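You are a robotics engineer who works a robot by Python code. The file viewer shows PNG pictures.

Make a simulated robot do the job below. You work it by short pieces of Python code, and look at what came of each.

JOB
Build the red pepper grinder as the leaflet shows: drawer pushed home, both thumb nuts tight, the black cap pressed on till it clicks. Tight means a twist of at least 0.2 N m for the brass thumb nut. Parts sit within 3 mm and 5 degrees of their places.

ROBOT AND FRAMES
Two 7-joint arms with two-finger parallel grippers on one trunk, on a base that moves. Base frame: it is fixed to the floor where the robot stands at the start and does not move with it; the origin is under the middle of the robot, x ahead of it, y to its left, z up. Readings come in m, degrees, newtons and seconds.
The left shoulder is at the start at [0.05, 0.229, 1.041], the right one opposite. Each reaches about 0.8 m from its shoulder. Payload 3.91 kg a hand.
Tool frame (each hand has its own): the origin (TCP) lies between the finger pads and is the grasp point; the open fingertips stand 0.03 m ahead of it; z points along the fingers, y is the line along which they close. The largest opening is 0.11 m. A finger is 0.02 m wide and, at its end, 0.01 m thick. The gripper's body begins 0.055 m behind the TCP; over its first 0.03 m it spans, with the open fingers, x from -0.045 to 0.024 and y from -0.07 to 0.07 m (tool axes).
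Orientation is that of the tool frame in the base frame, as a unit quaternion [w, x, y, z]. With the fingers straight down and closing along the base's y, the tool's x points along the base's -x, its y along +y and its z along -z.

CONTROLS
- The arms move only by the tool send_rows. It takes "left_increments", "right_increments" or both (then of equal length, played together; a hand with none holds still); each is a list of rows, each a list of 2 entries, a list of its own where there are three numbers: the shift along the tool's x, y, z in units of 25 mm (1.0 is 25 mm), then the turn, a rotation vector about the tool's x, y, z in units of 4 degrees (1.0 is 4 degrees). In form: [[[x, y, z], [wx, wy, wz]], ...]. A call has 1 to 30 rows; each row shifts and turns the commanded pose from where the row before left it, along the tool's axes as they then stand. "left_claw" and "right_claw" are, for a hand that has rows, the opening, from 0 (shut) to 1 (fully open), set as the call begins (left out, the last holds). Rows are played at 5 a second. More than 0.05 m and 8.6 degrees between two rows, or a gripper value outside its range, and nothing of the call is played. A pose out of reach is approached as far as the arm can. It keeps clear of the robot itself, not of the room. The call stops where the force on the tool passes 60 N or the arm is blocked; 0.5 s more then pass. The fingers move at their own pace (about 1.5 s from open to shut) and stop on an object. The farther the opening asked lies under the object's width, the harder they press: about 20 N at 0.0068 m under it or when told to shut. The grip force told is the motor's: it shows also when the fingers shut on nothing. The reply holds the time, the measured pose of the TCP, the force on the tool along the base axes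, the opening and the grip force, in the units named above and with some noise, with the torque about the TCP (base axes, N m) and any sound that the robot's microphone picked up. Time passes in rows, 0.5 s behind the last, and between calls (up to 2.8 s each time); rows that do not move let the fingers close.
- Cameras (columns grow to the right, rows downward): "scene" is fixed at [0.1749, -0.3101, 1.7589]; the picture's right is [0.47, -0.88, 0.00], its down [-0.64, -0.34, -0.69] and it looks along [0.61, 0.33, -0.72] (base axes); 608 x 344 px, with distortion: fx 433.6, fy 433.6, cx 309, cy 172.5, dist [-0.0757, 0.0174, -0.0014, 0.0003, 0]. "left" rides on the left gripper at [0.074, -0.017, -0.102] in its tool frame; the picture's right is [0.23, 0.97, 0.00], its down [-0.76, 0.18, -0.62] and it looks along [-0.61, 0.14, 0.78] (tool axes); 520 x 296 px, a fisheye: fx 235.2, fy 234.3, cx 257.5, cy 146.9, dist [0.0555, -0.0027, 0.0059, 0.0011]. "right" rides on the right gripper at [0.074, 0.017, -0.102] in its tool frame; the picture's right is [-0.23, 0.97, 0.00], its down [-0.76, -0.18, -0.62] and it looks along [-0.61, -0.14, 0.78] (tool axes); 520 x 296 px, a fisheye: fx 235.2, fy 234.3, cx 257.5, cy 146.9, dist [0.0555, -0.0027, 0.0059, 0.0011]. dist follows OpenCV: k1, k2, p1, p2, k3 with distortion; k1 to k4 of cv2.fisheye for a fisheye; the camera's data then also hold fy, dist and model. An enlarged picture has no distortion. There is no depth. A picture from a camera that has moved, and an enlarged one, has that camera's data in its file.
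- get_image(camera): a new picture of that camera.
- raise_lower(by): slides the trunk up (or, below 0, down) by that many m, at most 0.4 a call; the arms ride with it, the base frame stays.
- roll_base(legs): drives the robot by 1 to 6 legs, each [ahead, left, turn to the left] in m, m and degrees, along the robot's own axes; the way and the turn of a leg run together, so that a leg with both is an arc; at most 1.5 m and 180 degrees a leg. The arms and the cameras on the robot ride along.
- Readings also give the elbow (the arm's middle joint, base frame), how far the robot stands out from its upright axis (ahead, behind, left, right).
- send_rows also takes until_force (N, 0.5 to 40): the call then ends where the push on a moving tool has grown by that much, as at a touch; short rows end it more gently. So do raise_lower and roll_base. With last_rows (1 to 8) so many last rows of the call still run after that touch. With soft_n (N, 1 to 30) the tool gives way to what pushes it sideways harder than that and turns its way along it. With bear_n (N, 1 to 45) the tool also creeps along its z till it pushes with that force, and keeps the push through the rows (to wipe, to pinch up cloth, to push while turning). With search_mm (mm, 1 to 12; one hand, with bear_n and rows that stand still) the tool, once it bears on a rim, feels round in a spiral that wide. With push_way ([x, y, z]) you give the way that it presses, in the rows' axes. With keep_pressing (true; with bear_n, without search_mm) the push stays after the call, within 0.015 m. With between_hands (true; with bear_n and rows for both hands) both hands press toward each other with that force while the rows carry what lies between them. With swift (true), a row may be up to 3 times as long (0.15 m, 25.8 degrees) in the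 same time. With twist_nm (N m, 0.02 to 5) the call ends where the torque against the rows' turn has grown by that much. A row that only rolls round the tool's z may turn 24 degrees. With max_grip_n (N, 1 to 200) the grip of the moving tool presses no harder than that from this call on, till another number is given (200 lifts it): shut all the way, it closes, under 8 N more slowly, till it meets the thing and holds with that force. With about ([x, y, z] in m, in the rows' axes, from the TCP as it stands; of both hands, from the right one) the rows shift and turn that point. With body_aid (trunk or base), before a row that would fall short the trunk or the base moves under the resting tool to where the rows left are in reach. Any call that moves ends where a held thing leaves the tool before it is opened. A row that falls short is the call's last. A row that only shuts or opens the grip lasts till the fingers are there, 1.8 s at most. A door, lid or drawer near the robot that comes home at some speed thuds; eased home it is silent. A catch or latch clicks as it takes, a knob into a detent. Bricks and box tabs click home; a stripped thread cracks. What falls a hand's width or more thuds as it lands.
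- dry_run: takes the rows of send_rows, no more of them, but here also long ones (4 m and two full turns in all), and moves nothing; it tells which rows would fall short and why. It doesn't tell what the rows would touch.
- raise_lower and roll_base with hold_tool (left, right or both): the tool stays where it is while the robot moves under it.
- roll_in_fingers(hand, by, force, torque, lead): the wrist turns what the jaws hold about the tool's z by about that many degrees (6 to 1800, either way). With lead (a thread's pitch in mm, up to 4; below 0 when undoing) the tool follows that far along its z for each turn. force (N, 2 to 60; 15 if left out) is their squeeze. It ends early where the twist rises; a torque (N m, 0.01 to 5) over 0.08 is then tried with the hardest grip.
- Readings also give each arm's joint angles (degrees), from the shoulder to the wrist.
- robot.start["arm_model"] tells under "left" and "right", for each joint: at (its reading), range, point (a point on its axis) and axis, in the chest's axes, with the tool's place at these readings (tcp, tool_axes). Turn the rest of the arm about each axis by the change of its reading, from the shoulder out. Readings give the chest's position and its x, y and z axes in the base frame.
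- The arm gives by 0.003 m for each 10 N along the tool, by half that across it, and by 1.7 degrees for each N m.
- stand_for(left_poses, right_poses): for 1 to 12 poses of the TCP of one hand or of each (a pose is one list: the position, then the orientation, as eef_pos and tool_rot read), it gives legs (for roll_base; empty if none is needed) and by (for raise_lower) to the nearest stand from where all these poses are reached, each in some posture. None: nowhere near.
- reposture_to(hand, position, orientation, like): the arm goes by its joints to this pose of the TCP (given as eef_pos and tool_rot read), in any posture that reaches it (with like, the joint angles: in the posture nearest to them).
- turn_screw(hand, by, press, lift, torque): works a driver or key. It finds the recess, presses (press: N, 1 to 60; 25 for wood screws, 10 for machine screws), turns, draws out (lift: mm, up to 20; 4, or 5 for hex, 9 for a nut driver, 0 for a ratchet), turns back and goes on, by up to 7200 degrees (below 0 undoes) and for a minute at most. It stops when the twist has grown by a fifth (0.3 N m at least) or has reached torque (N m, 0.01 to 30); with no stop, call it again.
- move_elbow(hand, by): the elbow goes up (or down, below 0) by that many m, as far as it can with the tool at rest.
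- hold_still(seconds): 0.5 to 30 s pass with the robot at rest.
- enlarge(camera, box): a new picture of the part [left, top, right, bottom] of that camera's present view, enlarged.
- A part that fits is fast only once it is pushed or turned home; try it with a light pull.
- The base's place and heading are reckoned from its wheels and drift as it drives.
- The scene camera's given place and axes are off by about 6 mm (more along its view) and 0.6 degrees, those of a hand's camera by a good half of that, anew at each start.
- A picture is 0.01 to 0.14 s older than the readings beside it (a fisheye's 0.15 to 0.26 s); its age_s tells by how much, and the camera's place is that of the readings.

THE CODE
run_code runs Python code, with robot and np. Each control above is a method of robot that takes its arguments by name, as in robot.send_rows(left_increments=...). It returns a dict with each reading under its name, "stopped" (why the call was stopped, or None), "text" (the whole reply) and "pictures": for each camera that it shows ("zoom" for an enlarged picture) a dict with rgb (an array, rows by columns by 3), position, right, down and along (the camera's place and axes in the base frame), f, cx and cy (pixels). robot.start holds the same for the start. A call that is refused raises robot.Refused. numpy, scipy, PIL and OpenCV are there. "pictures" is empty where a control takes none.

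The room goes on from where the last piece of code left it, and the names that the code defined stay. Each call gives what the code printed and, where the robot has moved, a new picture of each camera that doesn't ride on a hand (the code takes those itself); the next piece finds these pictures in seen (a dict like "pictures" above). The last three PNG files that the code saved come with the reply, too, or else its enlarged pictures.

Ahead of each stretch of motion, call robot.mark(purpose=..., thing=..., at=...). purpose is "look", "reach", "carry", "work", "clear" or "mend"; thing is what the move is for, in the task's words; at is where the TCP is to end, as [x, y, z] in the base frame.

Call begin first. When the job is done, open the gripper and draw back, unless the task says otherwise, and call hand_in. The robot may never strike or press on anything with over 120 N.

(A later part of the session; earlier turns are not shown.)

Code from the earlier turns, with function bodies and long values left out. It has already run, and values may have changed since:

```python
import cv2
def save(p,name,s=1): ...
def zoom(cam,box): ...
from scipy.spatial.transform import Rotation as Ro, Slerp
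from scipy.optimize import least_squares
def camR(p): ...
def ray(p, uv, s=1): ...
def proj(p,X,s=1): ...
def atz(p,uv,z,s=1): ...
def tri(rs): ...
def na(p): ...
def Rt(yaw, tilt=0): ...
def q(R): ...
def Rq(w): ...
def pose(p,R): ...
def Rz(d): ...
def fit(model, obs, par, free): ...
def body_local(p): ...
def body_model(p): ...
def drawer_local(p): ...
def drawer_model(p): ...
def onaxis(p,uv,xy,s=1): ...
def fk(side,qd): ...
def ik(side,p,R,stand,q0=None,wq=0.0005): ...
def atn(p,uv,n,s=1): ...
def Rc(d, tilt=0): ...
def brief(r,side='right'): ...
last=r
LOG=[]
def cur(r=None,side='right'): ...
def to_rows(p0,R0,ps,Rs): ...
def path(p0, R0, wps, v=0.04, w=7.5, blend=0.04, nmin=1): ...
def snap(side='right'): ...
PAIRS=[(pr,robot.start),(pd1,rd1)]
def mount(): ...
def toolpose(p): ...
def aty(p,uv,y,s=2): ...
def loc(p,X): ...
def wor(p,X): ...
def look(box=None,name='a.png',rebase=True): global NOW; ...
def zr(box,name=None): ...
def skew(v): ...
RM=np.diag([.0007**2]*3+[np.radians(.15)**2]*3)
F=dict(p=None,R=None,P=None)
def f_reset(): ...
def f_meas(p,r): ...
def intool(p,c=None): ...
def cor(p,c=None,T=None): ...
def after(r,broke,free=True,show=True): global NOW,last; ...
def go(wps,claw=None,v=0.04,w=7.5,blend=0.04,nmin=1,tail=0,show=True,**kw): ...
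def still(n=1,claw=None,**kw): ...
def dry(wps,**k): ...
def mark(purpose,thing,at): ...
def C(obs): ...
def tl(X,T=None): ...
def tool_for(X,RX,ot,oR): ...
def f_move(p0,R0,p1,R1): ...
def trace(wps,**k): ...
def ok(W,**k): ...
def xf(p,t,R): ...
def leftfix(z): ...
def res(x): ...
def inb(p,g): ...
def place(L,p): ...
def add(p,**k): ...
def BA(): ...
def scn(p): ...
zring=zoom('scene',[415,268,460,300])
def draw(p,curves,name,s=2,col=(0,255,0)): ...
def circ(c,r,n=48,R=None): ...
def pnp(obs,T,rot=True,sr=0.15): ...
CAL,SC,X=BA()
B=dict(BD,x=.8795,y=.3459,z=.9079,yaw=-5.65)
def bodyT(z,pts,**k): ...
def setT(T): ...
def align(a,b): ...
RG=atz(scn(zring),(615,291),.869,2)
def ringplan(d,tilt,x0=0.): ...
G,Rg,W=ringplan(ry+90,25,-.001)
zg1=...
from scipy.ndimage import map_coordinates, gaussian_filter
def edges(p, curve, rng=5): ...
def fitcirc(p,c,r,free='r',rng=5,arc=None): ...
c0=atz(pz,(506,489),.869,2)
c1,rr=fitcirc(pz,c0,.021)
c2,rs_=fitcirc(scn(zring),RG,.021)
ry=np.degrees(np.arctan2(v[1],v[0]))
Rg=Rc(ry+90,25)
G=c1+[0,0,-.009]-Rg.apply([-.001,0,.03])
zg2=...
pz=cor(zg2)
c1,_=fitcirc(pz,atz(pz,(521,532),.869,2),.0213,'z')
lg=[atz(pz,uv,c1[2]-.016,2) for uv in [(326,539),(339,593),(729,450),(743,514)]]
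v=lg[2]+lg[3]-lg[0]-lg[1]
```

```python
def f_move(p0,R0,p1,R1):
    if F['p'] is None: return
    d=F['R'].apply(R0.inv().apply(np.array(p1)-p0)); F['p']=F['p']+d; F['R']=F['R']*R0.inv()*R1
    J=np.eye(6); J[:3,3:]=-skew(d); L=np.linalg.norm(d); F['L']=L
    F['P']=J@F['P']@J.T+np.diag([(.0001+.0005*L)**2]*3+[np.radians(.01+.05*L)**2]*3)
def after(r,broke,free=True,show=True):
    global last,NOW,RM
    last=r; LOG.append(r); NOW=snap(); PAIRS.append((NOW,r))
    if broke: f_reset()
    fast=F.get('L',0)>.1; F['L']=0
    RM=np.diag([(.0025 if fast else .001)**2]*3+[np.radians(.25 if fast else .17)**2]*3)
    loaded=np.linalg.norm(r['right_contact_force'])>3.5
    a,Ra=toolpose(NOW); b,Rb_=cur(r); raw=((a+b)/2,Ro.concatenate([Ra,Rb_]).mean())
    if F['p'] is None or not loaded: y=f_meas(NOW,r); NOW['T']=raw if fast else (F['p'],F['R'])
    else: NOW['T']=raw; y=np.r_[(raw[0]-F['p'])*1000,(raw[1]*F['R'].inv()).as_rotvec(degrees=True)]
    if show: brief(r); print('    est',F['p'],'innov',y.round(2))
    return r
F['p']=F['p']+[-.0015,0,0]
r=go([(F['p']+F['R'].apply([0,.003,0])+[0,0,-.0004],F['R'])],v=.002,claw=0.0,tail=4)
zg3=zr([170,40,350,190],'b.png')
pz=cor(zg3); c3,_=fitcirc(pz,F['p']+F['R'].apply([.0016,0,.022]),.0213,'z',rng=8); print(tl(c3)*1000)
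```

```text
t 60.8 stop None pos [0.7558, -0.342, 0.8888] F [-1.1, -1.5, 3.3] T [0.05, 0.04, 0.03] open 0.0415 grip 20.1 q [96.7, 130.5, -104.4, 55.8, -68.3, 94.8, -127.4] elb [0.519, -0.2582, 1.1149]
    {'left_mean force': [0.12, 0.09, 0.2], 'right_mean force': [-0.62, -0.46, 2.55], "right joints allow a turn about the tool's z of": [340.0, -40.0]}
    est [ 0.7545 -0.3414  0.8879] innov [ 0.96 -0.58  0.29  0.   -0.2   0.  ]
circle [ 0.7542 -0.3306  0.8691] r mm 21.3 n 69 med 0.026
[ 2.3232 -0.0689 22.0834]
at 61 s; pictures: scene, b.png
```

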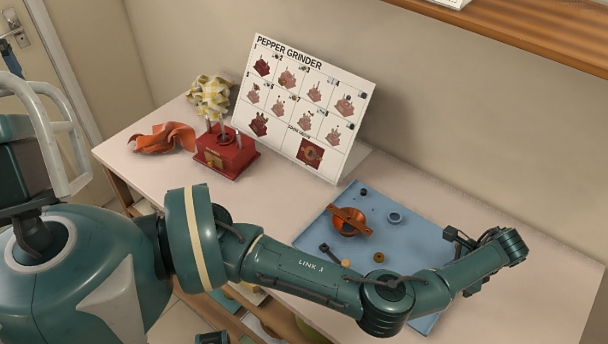

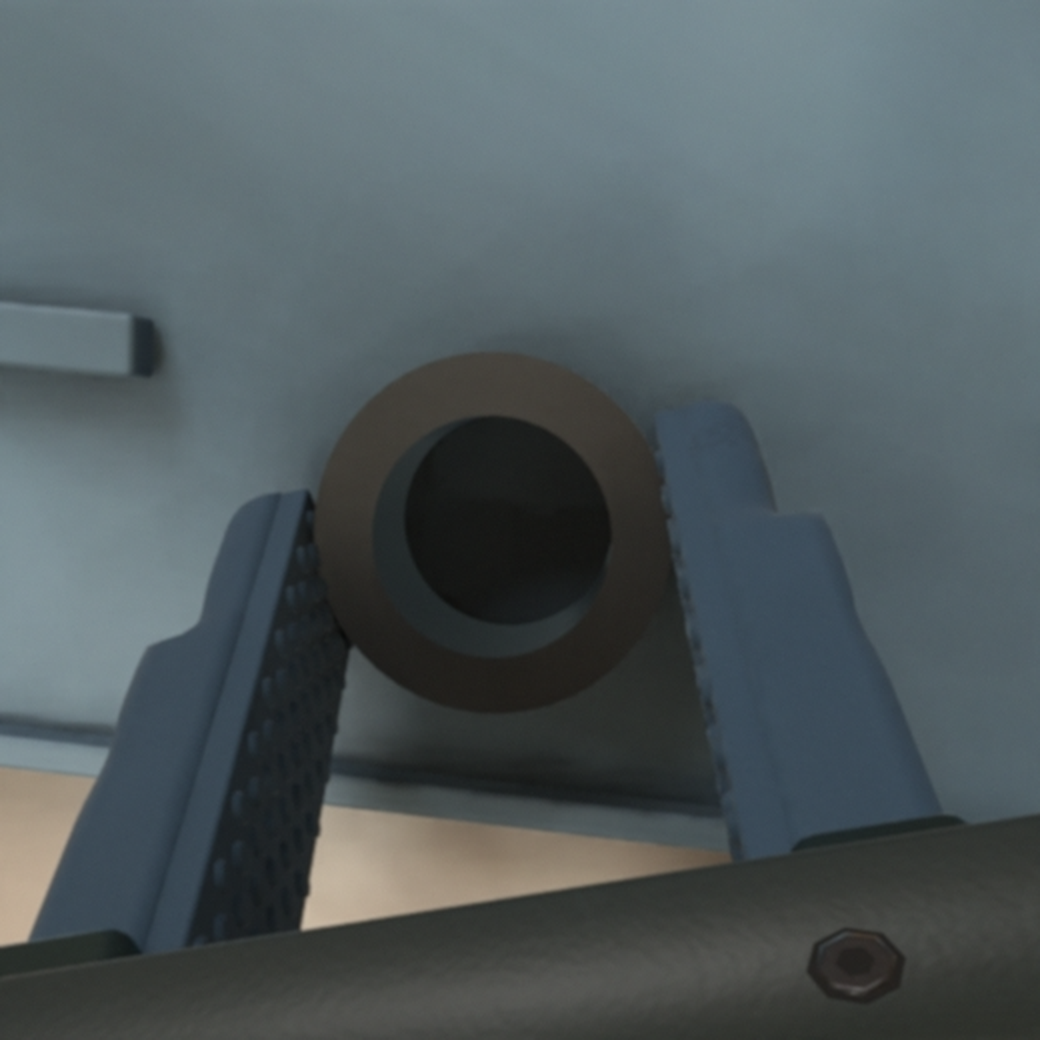

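```python
Tg=zg3['main']['T']; Rt_=tl(c3,Tg); RR=Tg[1].inv()*Rz(6.7)
def ring_at(z,dx=0,dy=0): return tool_for(wor(B,[dx,dy,z]),Rz(B['yaw']),Rt_,RR)
t,R=F['p'],F['R']; e=ring_at(.136)
W=[(t+[0,0,.06],R),([.81,-.22,1.0],Rc(92,25)),([.86,.05,1.06],Rc(87,25)),(e[0]+[-.003,-.04,.02],e[1]),(e[0]+[0,0,.012],e[1]),e]
mark('carry','grinding ring',ring_at(.0225)[0])
if ok(W,blend=.025):
    r=go(W,blend=.025,tail=2)
    zg4=zr([140,20,380,210],'b.png')
    zL5=leftfix(zoom('left',[20,10,125,105])); save(zL5,'c.png',2)
```

```text
22 every row is in reach
t 65.7 stop None pos [0.8758, 0.3369, 1.0617] F [0.0, -0.1, -1.9] T [-0.05, -0.02, 0.0] open 0.0415 grip 19.9 q [84.1, 58.9, -64.4, 91.8, -89.5, 86.0, -8.1] elb [0.7823, -0.0089, 1.1303]
    {'left_mean force': [0.06, 0.1, 0.09], 'right_mean force': [-0.08, 0.06, -1.13], "right joints allow a turn about the tool's z of": [180.0, -160.0]}
    est [0.8771 0.335  1.0624] innov [-2.87  2.43 -1.26 -0.14 -0.08  0.39]
at 66 s; pictures: scene, b.png, c.png
```

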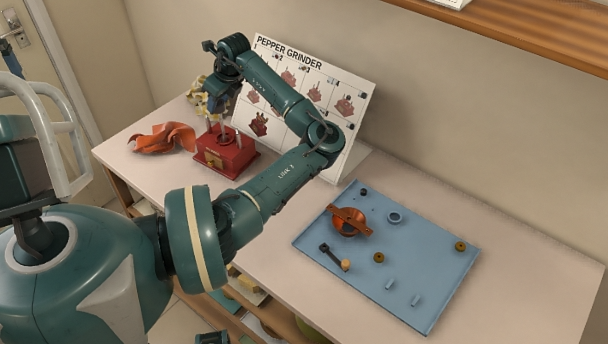

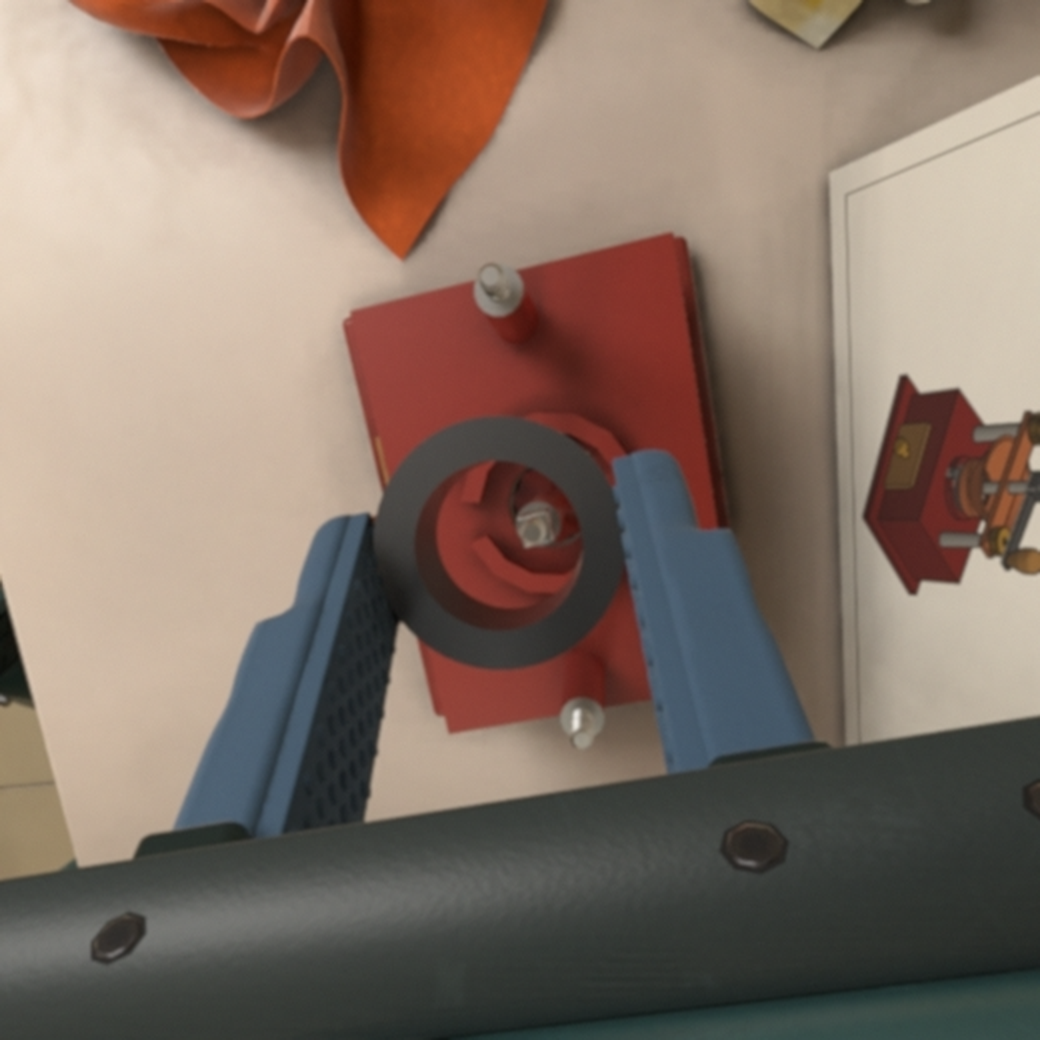

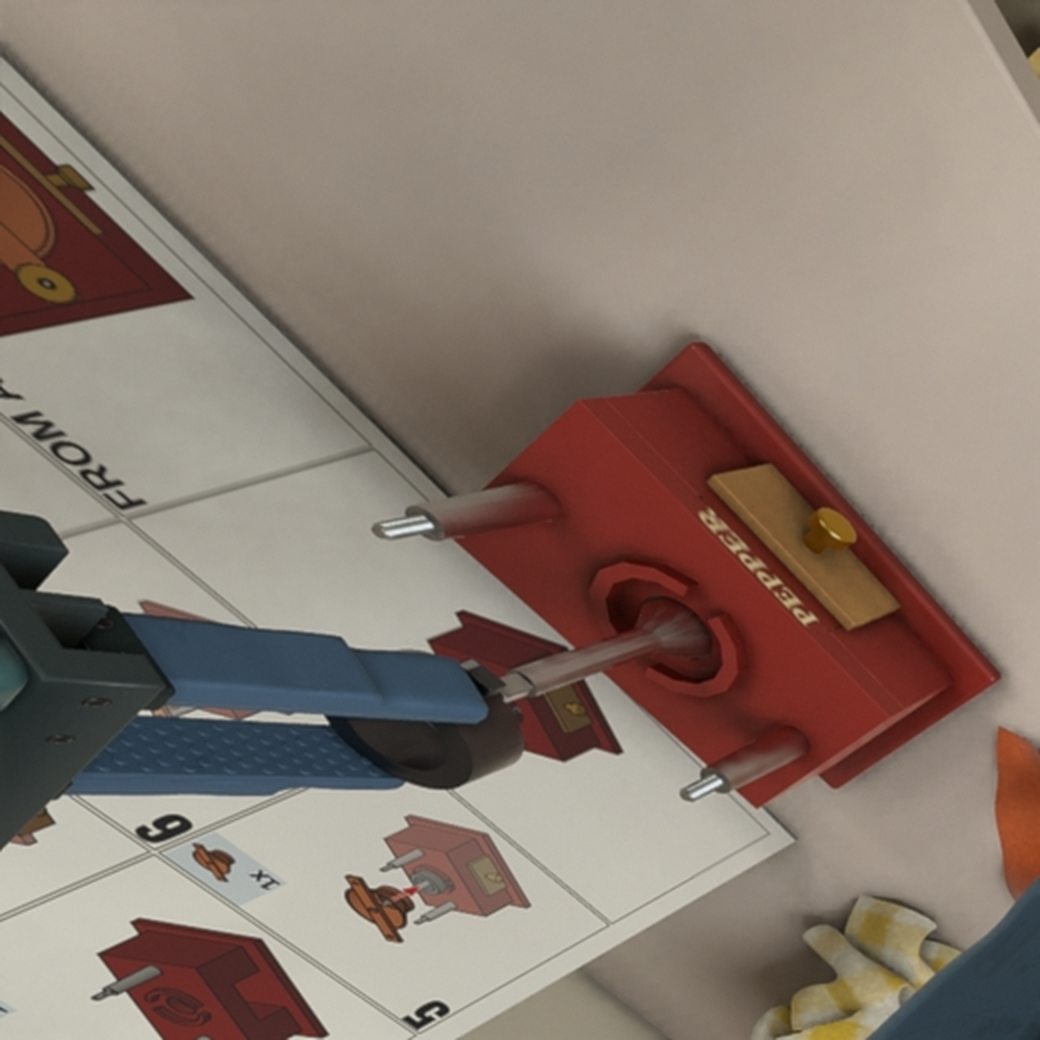

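```python
T=bodyT(zg4,dict(FL=(349,312),BL=(672,232),FR=(449,733),SL=(499,291),SR=(582,719),TL=(490,277),TR=(581,739)))
print(loc(B,T[0]+T[1].apply(Rt_))*1000,(Rz(-B['yaw'])*T[1]*RR).as_rotvec(degrees=True))
r=go([ring_at(.125),ring_at(.06),ring_at(.036)],v=.012,blend=0,tail=2)
zg5=zr([120,0,400,210],'b.png')
zL5=leftfix(zoom('left',[45,30,105,90])); save(zL5,'c.png',2)
z=zoom('scene',[200,115,250,155]); save(z,'a.png',2); zs8=z
```

```text
pnp [ 0.21 -0.09 -0.01 -0.05  0.   -0.06] rms 0.44
[ -2.9024   2.015  134.7038] [-0.1778 -0.0972  0.3326]
t 68.4 stop None pos [0.8763, 0.3364, 0.9612] F [-0.1, -0.1, -1.6] T [-0.01, 0.01, -0.02] open 0.0415 grip 19.8 q [72.6, 61.4, -67.4, 94.7, -94.4, 73.2, -8.9] elb [0.7736, -0.0295, 1.0995]
    {'left_mean force': [-0.62, 0.09, 0.12], 'right_mean force': [-0.12, -0.1, -1.51], "right joints allow a turn about the tool's z of": [180.0, -160.0]}
    est [0.877  0.3351 0.962 ] innov [-2.42  1.46 -1.35 -0.22 -0.09 -0.07]
at 68 s; pictures: scene, b.png, c.png, a.png
```

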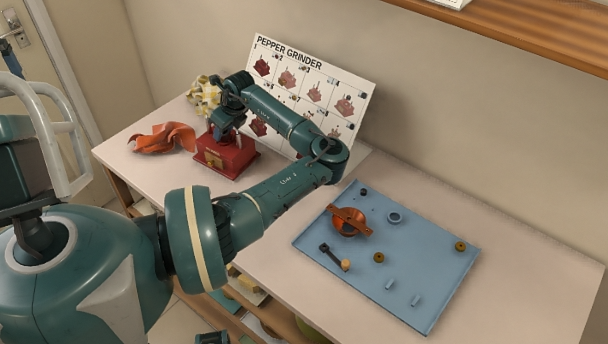

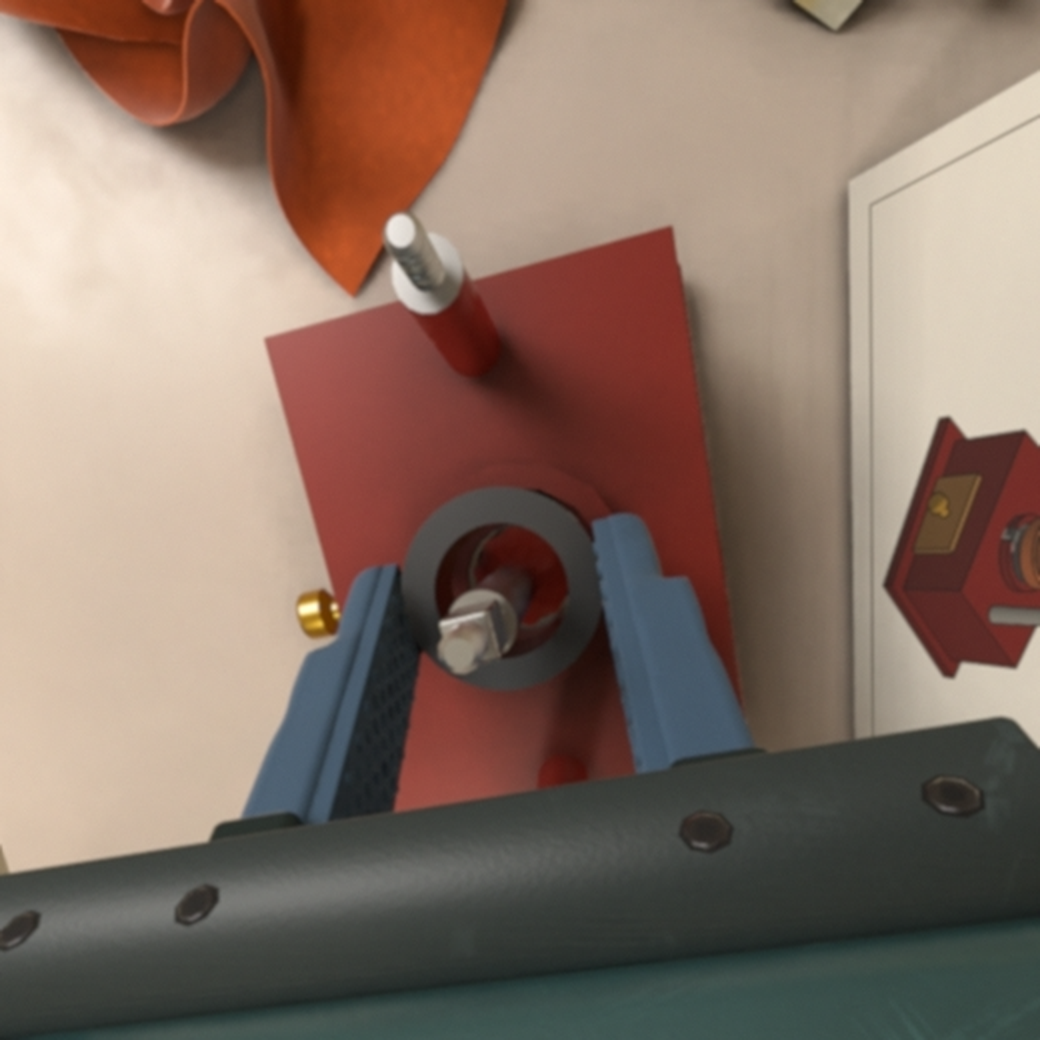

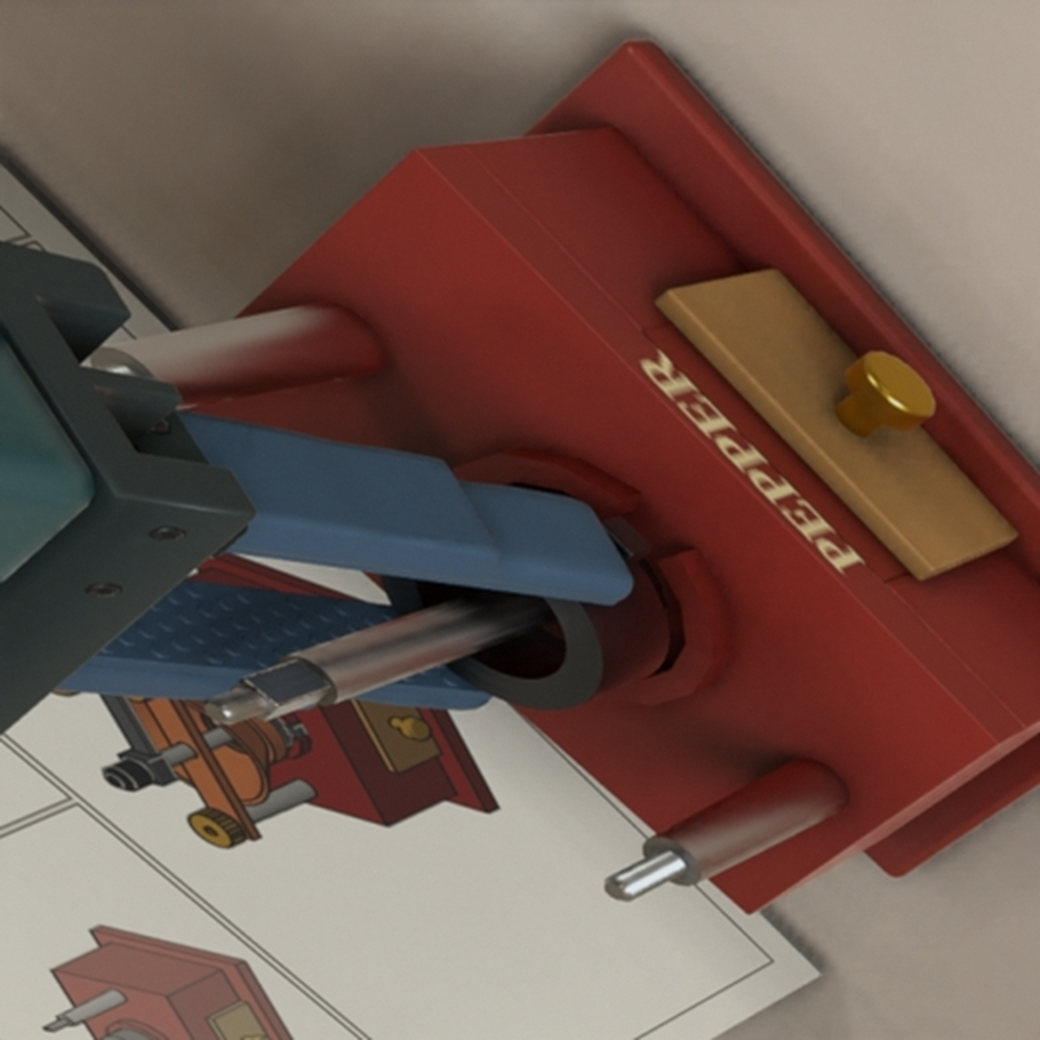

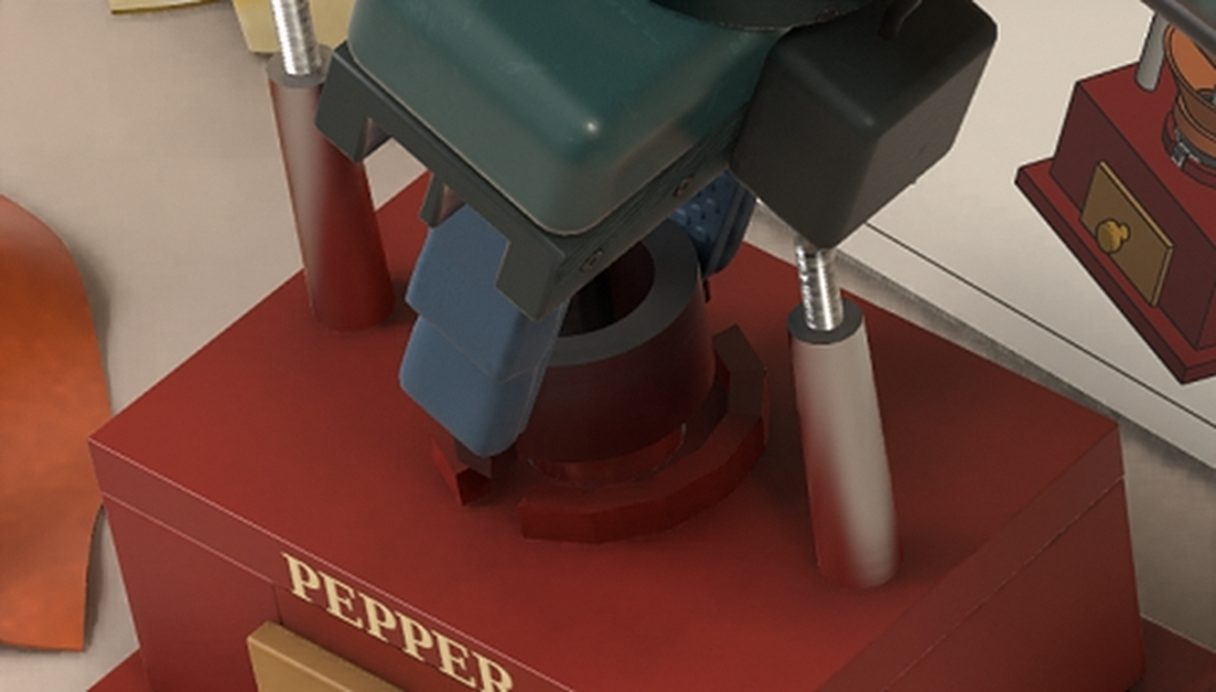

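```python
T=bodyT(zg5,dict(FL=(264,339),BL=(672,225),SL=(427,274),TL=(401,230)))
c4,_=fitcirc(cor(zg5,None,T),T[0]+T[1].apply(Rt_),.0213,'z'); print('in tool',tl(c4,T)*1000,Rt_*1000)
print(loc(B,c4)*1000,(Rz(-B['yaw'])*T[1]*RR).as_rotvec(degrees=True))
print('tip',loc(B,atz(cor(zg5,None,T),(459,655),B['z']+.1002,2))*1000)
def track(p0,p1,pts,w=14):
    g0,g1=[cv2.cvtColor(np.asarray(p['rgb']).astype(np.uint8),cv2.COLOR_RGB2GRAY) for p in (p0,p1)]
    return g0,g1
setT(T)
r=go([ring_at(.0322)],v=.002,blend=0,tail=2)
zg6=zr([120,0,400,210],'b.png')
z=zoom('scene',[200,115,250,155]); save(z,'a.png',2); zs8=z
```

```text
pnp [-0.25 -0.22 -0.75  0.04 -0.03 -0.14] rms 0.56
circle [0.8781 0.3463 0.9429] r mm 21.3 n 66 med 0.074
in tool [ 2.6839  0.0423 21.4935] [ 2.3232 -0.0689 22.0834]
[-1.4536  0.2879 34.9819] [-0.0334 -0.054  -0.081 ]
tip [  0.4305  -0.3039 100.2   ]
t 69.5 stop None pos [0.8815, 0.3361, 0.9592] F [-0.2, 0.5, -0.9] T [-0.02, -0.05, -0.01] open 0.0415 grip 20.4 q [72.4, 61.2, -67.5, 93.8, -94.3, 72.9, -9.8] elb [0.7719, -0.0229, 1.0982]
    {'left_mean force': [-0.16, -0.22, 0.06], 'right_mean force': [0.16, -0.1, -1.29], "right joints allow a turn about the tool's z of": [180.0, -160.0]}
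    est [0.8785 0.3346 0.9591] innov [ 2.32  0.99  0.03 -0.2  -0.15 -0.06]
at 70 s; pictures: scene, b.png, a.png
```

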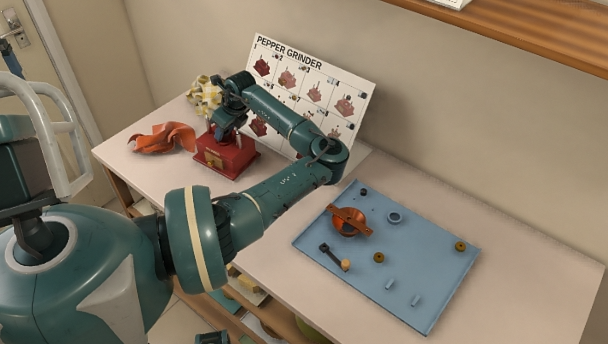

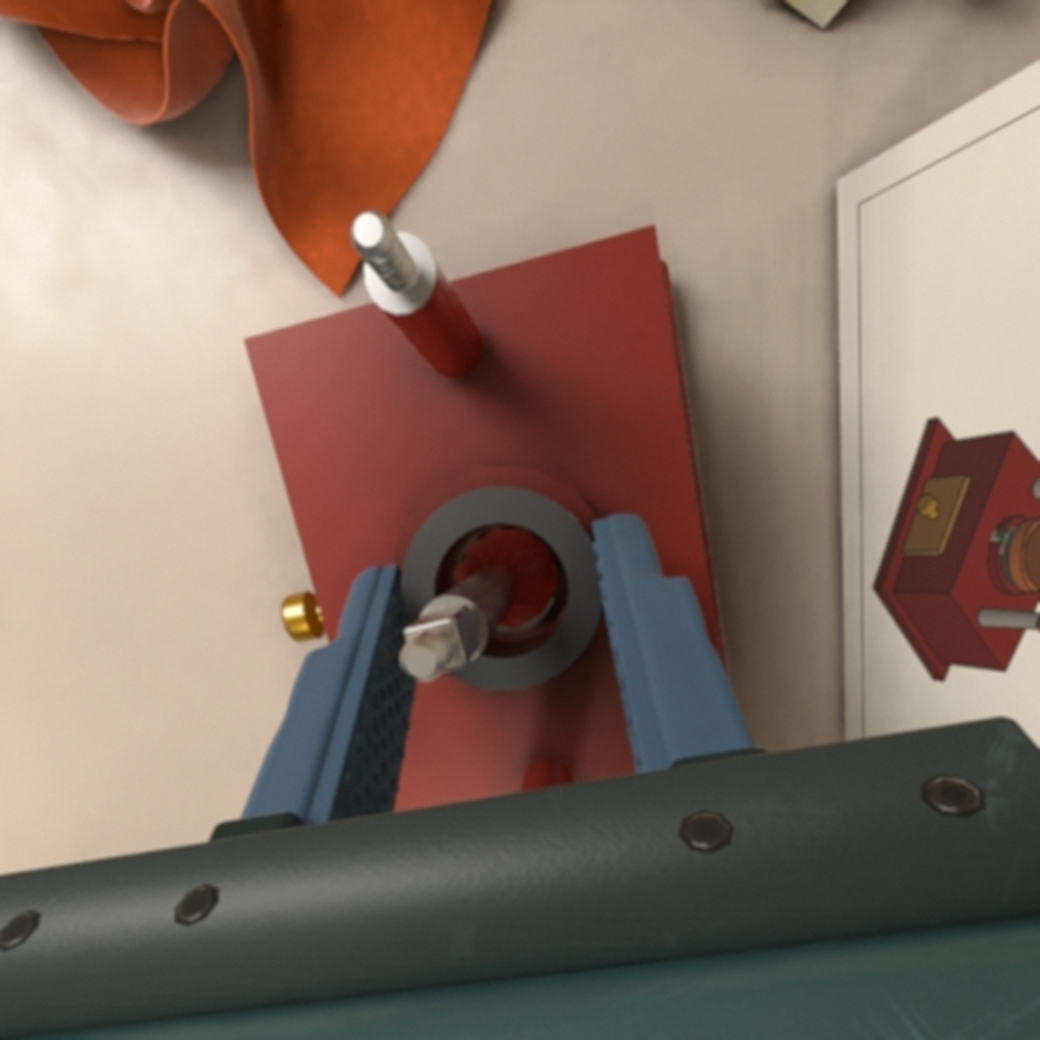

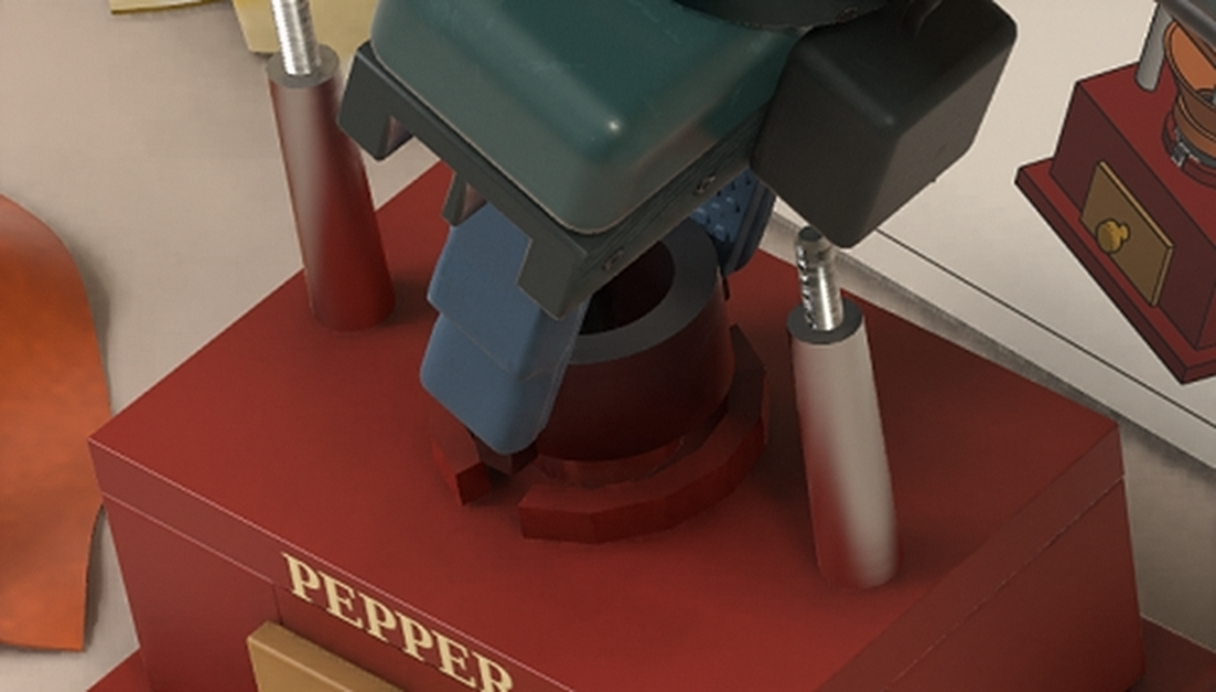

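```python
T=bodyT(zg6,dict(FL=(244,340),BL=(655,224),SL=(400,273),TL=(367,230)))
print(loc(B,T[0]+T[1].apply(Rt_))*1000,(Rz(-B['yaw'])*T[1]*RR).as_rotvec(degrees=True))
for r in LOG[-14:]:
    a,b,_=fk('right',r['right_joint angles']); w=np.array(r['chest axes']).T@a+[.2793,.1783,r['chest position'][2]]
    print(r['t'],r['right_joint angles'],r['chest position'],r['trunk travel left (down, up)'],((w-r['right_eef_pos'])*1000).round(1),r['right_elbow'])
```

```text
pnp [ 2.25 -0.37 -0.4   0.02  0.05 -0.13] rms 0.47
[ 2.4961 -0.051  31.7975] [-0.0232  0.02   -0.1446]
35.4 [85.1, 42.6, -100.3, 106.7, -124.3, 90.9, 117.0] [0.2801, 0.1786, 1.1402] [-0.36, 0.143] [-1.  -1.1 -0.1] [0.7823, 0.0783, 1.1188]
39.5 [89.7, 114.8, -79.0, 86.5, -90.7, 101.0, -17.7] [0.2801, 0.1786, 1.14] [-0.36, 0.143] [-0.4  0.1  1.1] [0.5963, -0.2374, 1.1441]
41.2 [89.7, 115.2, -91.1, 86.5, -90.1, 88.9, -17.9] [0.2793, 0.1785, 1.1361] [-0.36, 0.143] [-0.4  0.4  0.1] [0.5986, -0.2359, 1.132]
42.0 [89.8, 115.1, -91.2, 86.1, -89.6, 89.0, -18.3] [0.2793, 0.1785, 1.1361] [-0.36, 0.143] [-0.5  0.9 -0.2] [0.5986, -0.2359, 1.132]
46.3 [88.3, 44.7, -75.1, 76.5, -94.7, 103.0, 34.7] [0.2799, 0.1783, 1.1388] [-0.36, 0.143] [ 0.5 -0.1  0.1] [0.7862, 0.0665, 1.1384]
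49.2 [85.7, 44.9, -75.7, 76.5, -95.4, 100.5, 34.3] [0.2799, 0.1783, 1.1388] [-0.36, 0.143] [-0.2  0.6 -1.5] [0.7867, 0.0658, 1.1285]
50.5 [85.6, 44.9, -75.6, 76.2, -95.2, 100.5, 33.9] [0.2797, 0.1783, 1.1388] [-0.36, 0.143] [-0.2  0.5 -1.9] [0.7867, 0.0658, 1.1285]
51.2 [85.6, 44.7, -75.6, 75.8, -95.2, 100.6, 33.7] [0.2799, 0.1783, 1.1388] [-0.36, 0.143] [-1.   0.5 -1.1] [0.7846, 0.0673, 1.1263]
56.4 [92.3, 130.7, -97.5, 56.4, -67.6, 98.8, -125.4] [0.2798, 0.1783, 1.1385] [-0.36, 0.143] [-0.2  0.5 -1.3] [0.5161, -0.2592, 1.1299]
58.8 [96.4, 131.3, -104.1, 57.0, -68.4, 94.7, -127.1] [0.2798, 0.1783, 1.1385] [-0.36, 0.143] [-0.4  0.1 -0.7] [0.5135, -0.2551, 1.1132]
60.8 [96.7, 130.5, -104.4, 55.8, -68.3, 94.8, -127.4] [0.2796, 0.1784, 1.1385] [-0.36, 0.143] [-0.6  0.4 -1.3] [0.519, -0.2582, 1.1149]
65.7 [84.1, 58.9, -64.4, 91.8, -89.5, 86.0, -8.1] [0.2796, 0.1794, 1.1383] [-0.36, 0.143] [-0.3  0.3 -0.7] [0.7823, -0.0089, 1.1303]
68.4 [72.6, 61.4, -67.4, 94.7, -94.4, 73.2, -8.9] [0.2796, 0.1793, 1.1383] [-0.36, 0.143] [ 0.1 -0.7  0.7] [0.7736, -0.0295, 1.0995]
69.5 [72.4, 61.2, -67.5, 93.8, -94.3, 72.9, -9.8] [0.2797, 0.1793, 1.1383] [-0.36, 0.143] [-1.6 -0.4 -0.2] [0.7719, -0.0229, 1.0982]
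at 70 s; pictures: none, as the robot has not moved
```

```python
def follow(z0,pts,z1,w=10,s=22):
    # template-match hand-picked points (2x pixel coordinates) from one enlarged picture into the next
    up=lambda p: cv2.resize(np.asarray(p['rgb']).astype(np.uint8),None,fx=2,fy=2,interpolation=cv2.INTER_CUBIC)
    a,b=up(z0),up(z1); out={}; w*=2; s*=2
    a=cv2.copyMakeBorder(a,100,100,100,100,cv2.BORDER_REPLICATE); b=cv2.copyMakeBorder(b,100,100,100,100,cv2.BORDER_REPLICATE)
    for n,(u0,v0) in pts.items():
        u,v=int(round(u0))+100,int(round(v0))+100; m=cv2.matchTemplate(b[v-w-s:v+w+s+1,u-w-s:u+w+s+1],a[v-w:v+w+1,u-w:u+w+1],cv2.TM_CCOEFF_NORMED); _,mx,_,(i,j)=cv2.minMaxLoc(m)
        if mx>.8: out[n]=(u0+i-s,v0+j-s)
    return out
setT(T); pts=dict(FL=(244,340),BL=(655,224),SL=(400,273),TL=(367,230))
r=go([ring_at(.031,.0002)],v=.0007,blend=0,tail=2)
zg7=zr([120,0,400,210],'b.png'); pts7=follow(zg6,pts,zg7); print(pts7)
T=bodyT(zg7,pts7); print(loc(B,T[0]+T[1].apply(Rt_))*1000,(Rz(-B['yaw'])*T[1]*RR).as_rotvec(degrees=True))
```

```text
t 71.2 stop None pos [0.8779, 0.3349, 0.96] F [-0.2, -0.3, -2.0] T [0.0, -0.01, 0.01] open 0.0415 grip 19.4 q [72.2, 61.4, -67.4, 94.4, -94.3, 72.9, -9.8] elb [0.7754, -0.0235, 1.0957]
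    {'left_mean force': [0.47, -0.23, 0.12], 'right_mean force': [-0.11, 0.1, -1.16], "right joints allow a turn about the tool's z of": [180.0, -160.0]}
    est [0.8784 0.3346 0.9581] innov [-1.4   0.43  1.7  -0.19 -0.05  0.39]
{'FL': (256, 333), 'BL': (672, 219), 'SL': (420, 265), 'TL': (390, 220)}
pnp [-0.94 -0.13  0.09 -0.02  0.02  0.01] rms 0.29
[-0.8771 -0.2174 31.2312] [-0.055   0.01    0.0826]
at 71 s; pictures: scene, b.png
```

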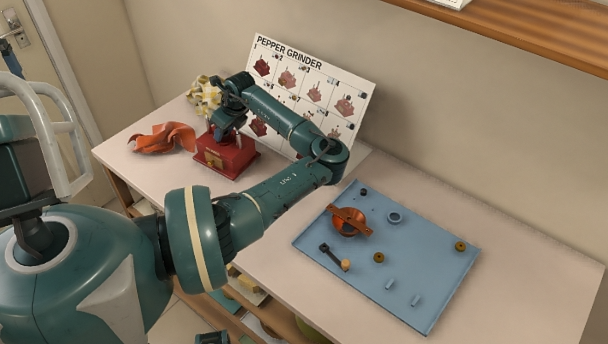

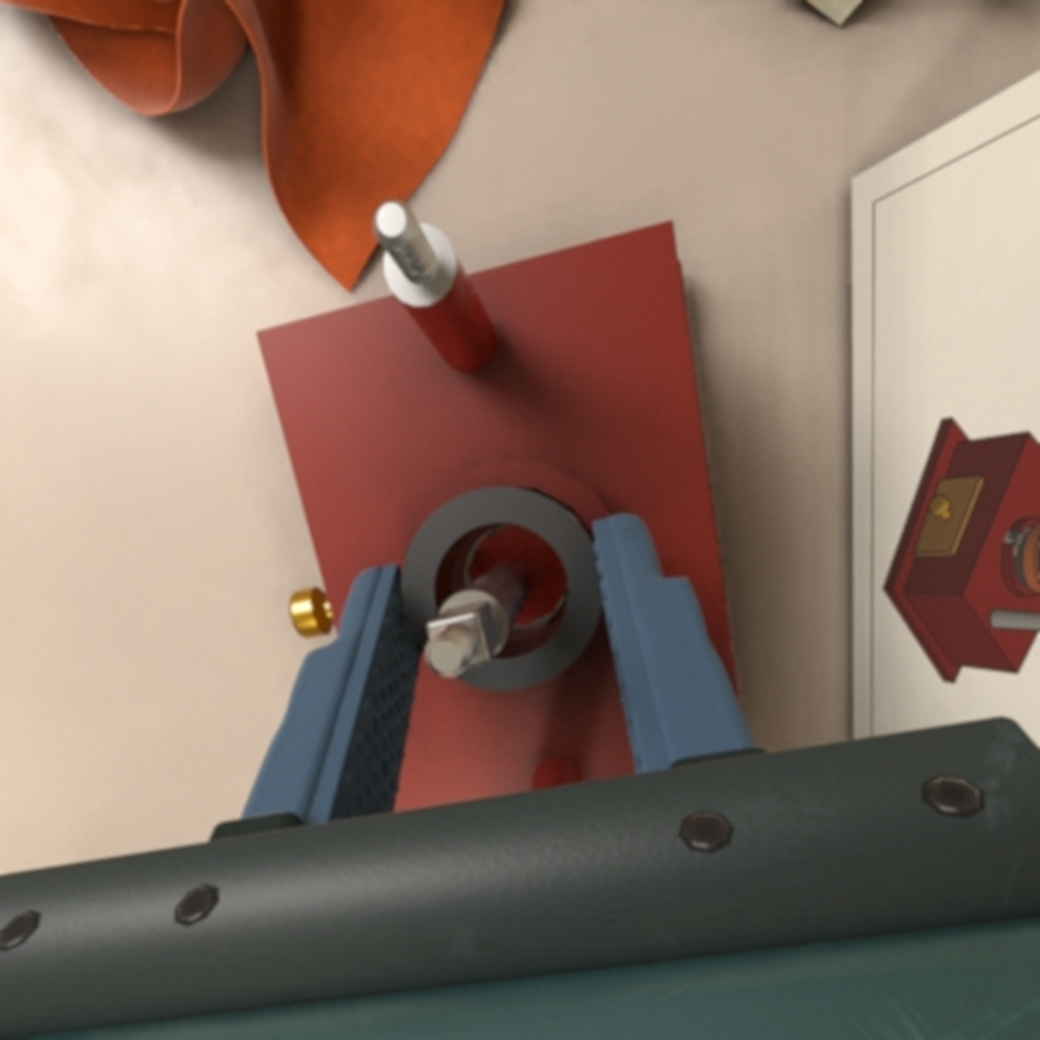

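```python
Rb=Rz(B['yaw']); t,R=F['p'],F['R']
r=go([(t+Rb.apply([.0005,.0001,-.001]),R),(t+Rb.apply([.0006,.0001,-.012]),R)],v=.0012,blend=0,tail=1,until_force=3)
zg8=zr([120,0,400,210],'b.png'); pts8=follow(zg7,pts7,zg8); print(pts8)
T=bodyT(zg8,pts8); print(loc(B,T[0]+T[1].apply(Rt_))*1000,(Rz(-B['yaw'])*T[1]*RR).as_rotvec(degrees=True))
z=zoom('scene',[200,115,250,155]); save(z,'a.png',2); zs8=z
```

```text
t 74.3 stop stopped in row 13 (right hand): the force on the tool changed by as much as was asked; the commanded pose now lies on the row's line, as far along as the tool got pos [0.8775, 0.3355, 0.9502] F [-0.4, 0.1, -0.1] T [0.05, 0.03, -0.01] open 0.0415 grip 19.8 q [71.2, 61.3, -67.7, 94.1, -94.7, 71.7, -10.0] elb [0.7727, -0.0263, 1.0922]
    {"right joints allow a turn about the tool's z of": [180.0, -160.0], 'stopped in row 13 (right hand)': "the force on the tool changed by as much as was asked; the commanded pose now lies on the row's line, as far along as the tool got"}
    est [0.8778 0.3357 0.9497] innov [0. 0. 0. 0. 0. 0.]
{'FL': (238, 327), 'BL': (676, 205), 'SL': (406, 252), 'TL': (368, 197)}
pnp [ 0.31 -0.65 -0.54  0.03  0.13 -0.15] rms 1.06
[-0.304   0.5026 22.1988] [-0.0836  0.0491  0.1902]
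at 74 s; pictures: scene, b.png, a.png
```

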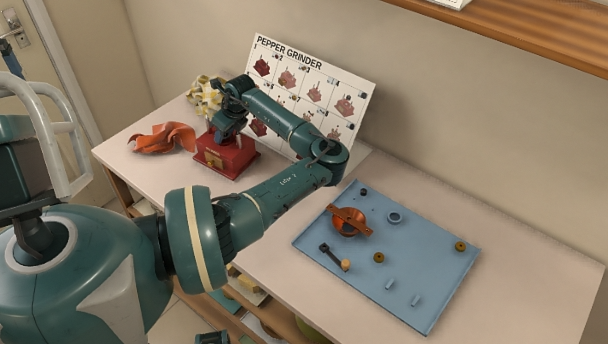

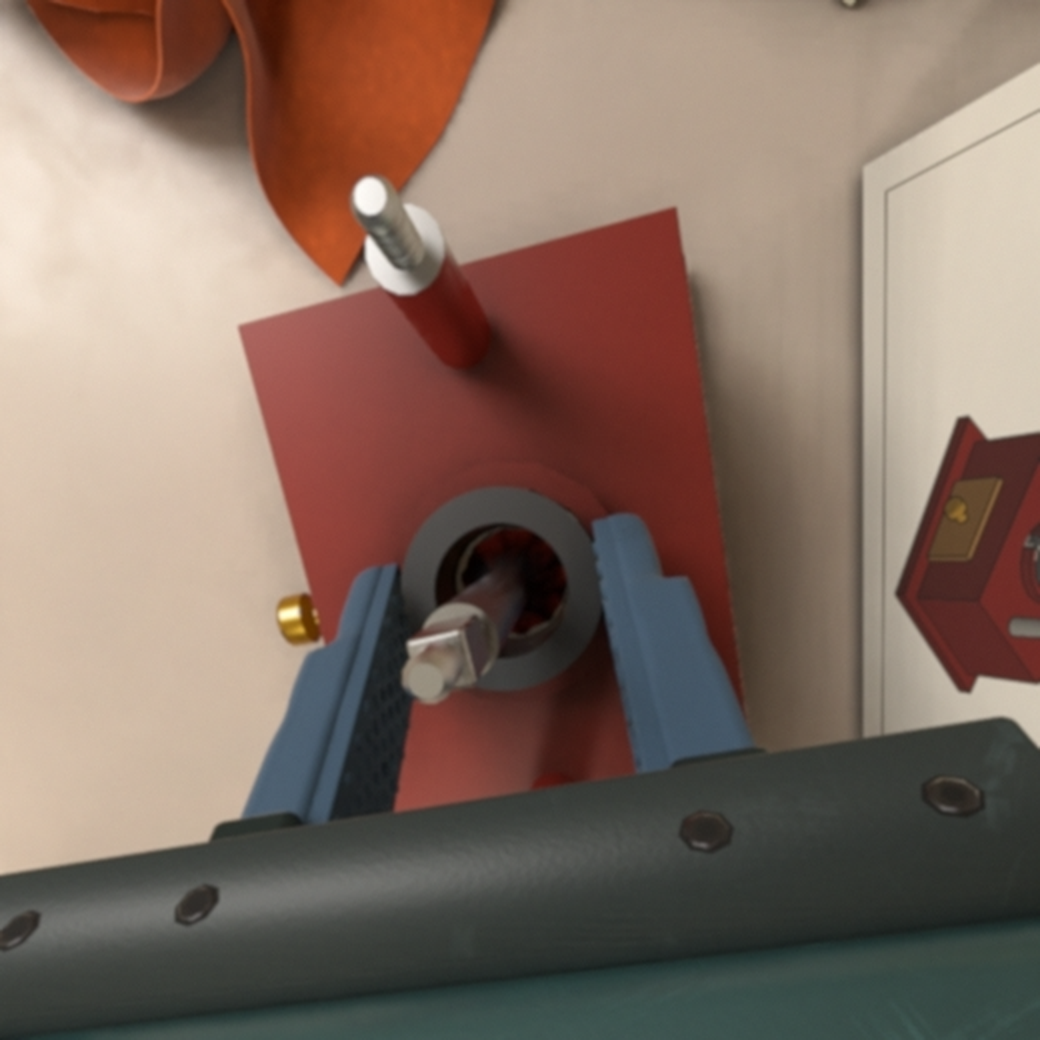

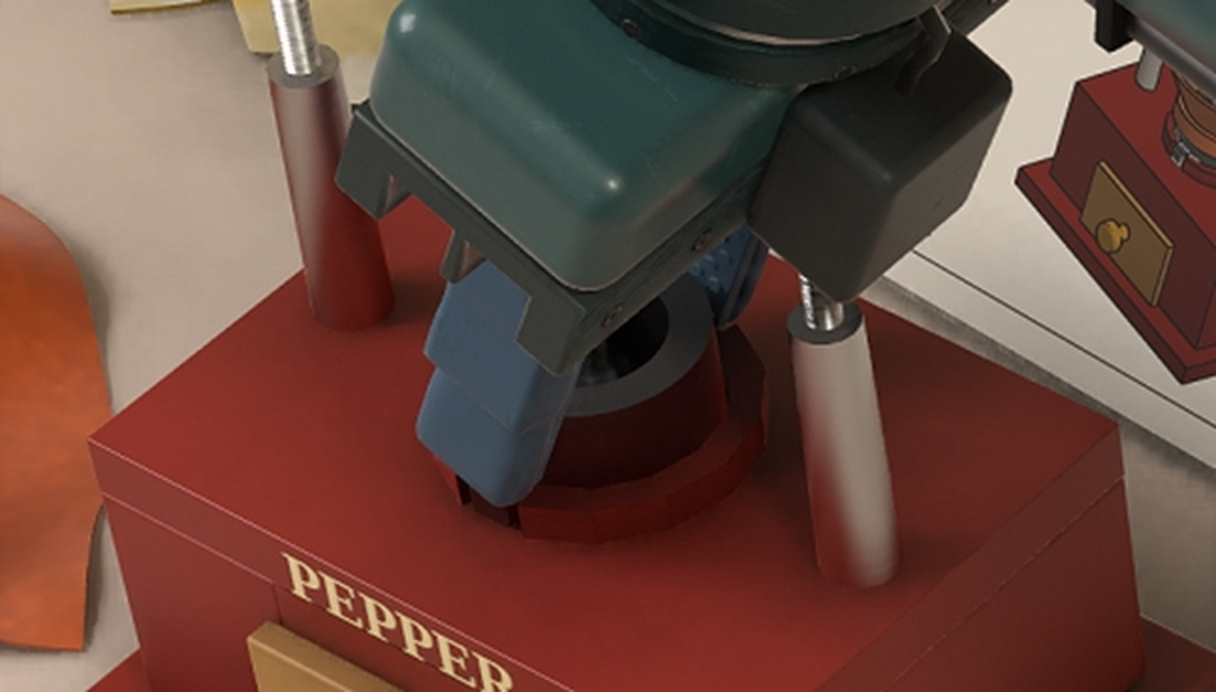

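```python
t,R=F['p'],F['R']
mark('clear','grinding ring',t+[0,0,.105])
r=still(1,claw=0.52)
v=X['hL']-X['hR']; hy=np.degrees(np.arctan2(v[1],v[0])); print(hy)
Rg=Rc(hy,0); G=X['hC']+[0,0,.0198]
W=[(t+[0,0,.085],R),(t+[-.005,-.04,.125],R),([.85,.12,1.04],Rc(81,10)),(G+[0,.01,.06],Rg),(G+[0,0,.03],Rg)]
if ok(W,blend=.02):
    rows=path(F['p'],F['R'],W,blend=.02)
    r=robot.send_rows(right_increments=rows[:6])
    if not r['stopped']:
        mark('reach','hopper',G)
        r=robot.send_rows(right_increments=rows[6:]+[[[0,0,0],[0,0,0]]]*2,right_claw=.28)
    f_move(t,R,*W[-1]); after(r,bool(r['stopped']))
    zp1=zr([140,0,380,200],'b.png')
    z=zoom('scene',[195,108,255,155]); save(z,'c.png',2); zs_rg=z
```

```text
t 74.8 stop None pos [0.8775, 0.3356, 0.9502] F [0.5, -0.3, 0.1] T [0.0, 0.0, 0.02] open 0.0574 grip 0.1 q [71.2, 61.3, -67.7, 94.1, -94.7, 71.7, -10.0] elb [0.7727, -0.0263, 1.0922]
    {'left_mean force': [0.09, 0.17, -0.21], 'right_mean force': [0.11, -0.15, 0.01], "right joints allow a turn about the tool's z of": [180.0, -160.0]}
    est [0.8778 0.3358 0.9497] innov [-0.01  0.05 -0.05  0.04  0.04  0.01]
77.62503936143979
17 every row is in reach
t 79.4 stop None pos [0.8056, -0.0835, 0.94] F [0.1, 0.3, 0.0] T [-0.03, 0.02, 0.01] open 0.0313 grip 0.1 q [75.2, 123.4, -84.7, 116.1, -85.7, 80.0, -40.5] elb [0.5607, -0.2478, 1.18]
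    {'left_mean force': [-0.35, 0.04, -0.22], 'right_mean force': [0.26, 0.15, -0.47], "right joints allow a turn about the tool's z of": [210.0, -130.0]}
    est [ 0.8048 -0.0823  0.9394] innov [ 1.35 -1.66  0.21  0.03 -0.01 -0.01]
at 79 s; pictures: scene, b.png, c.png
```

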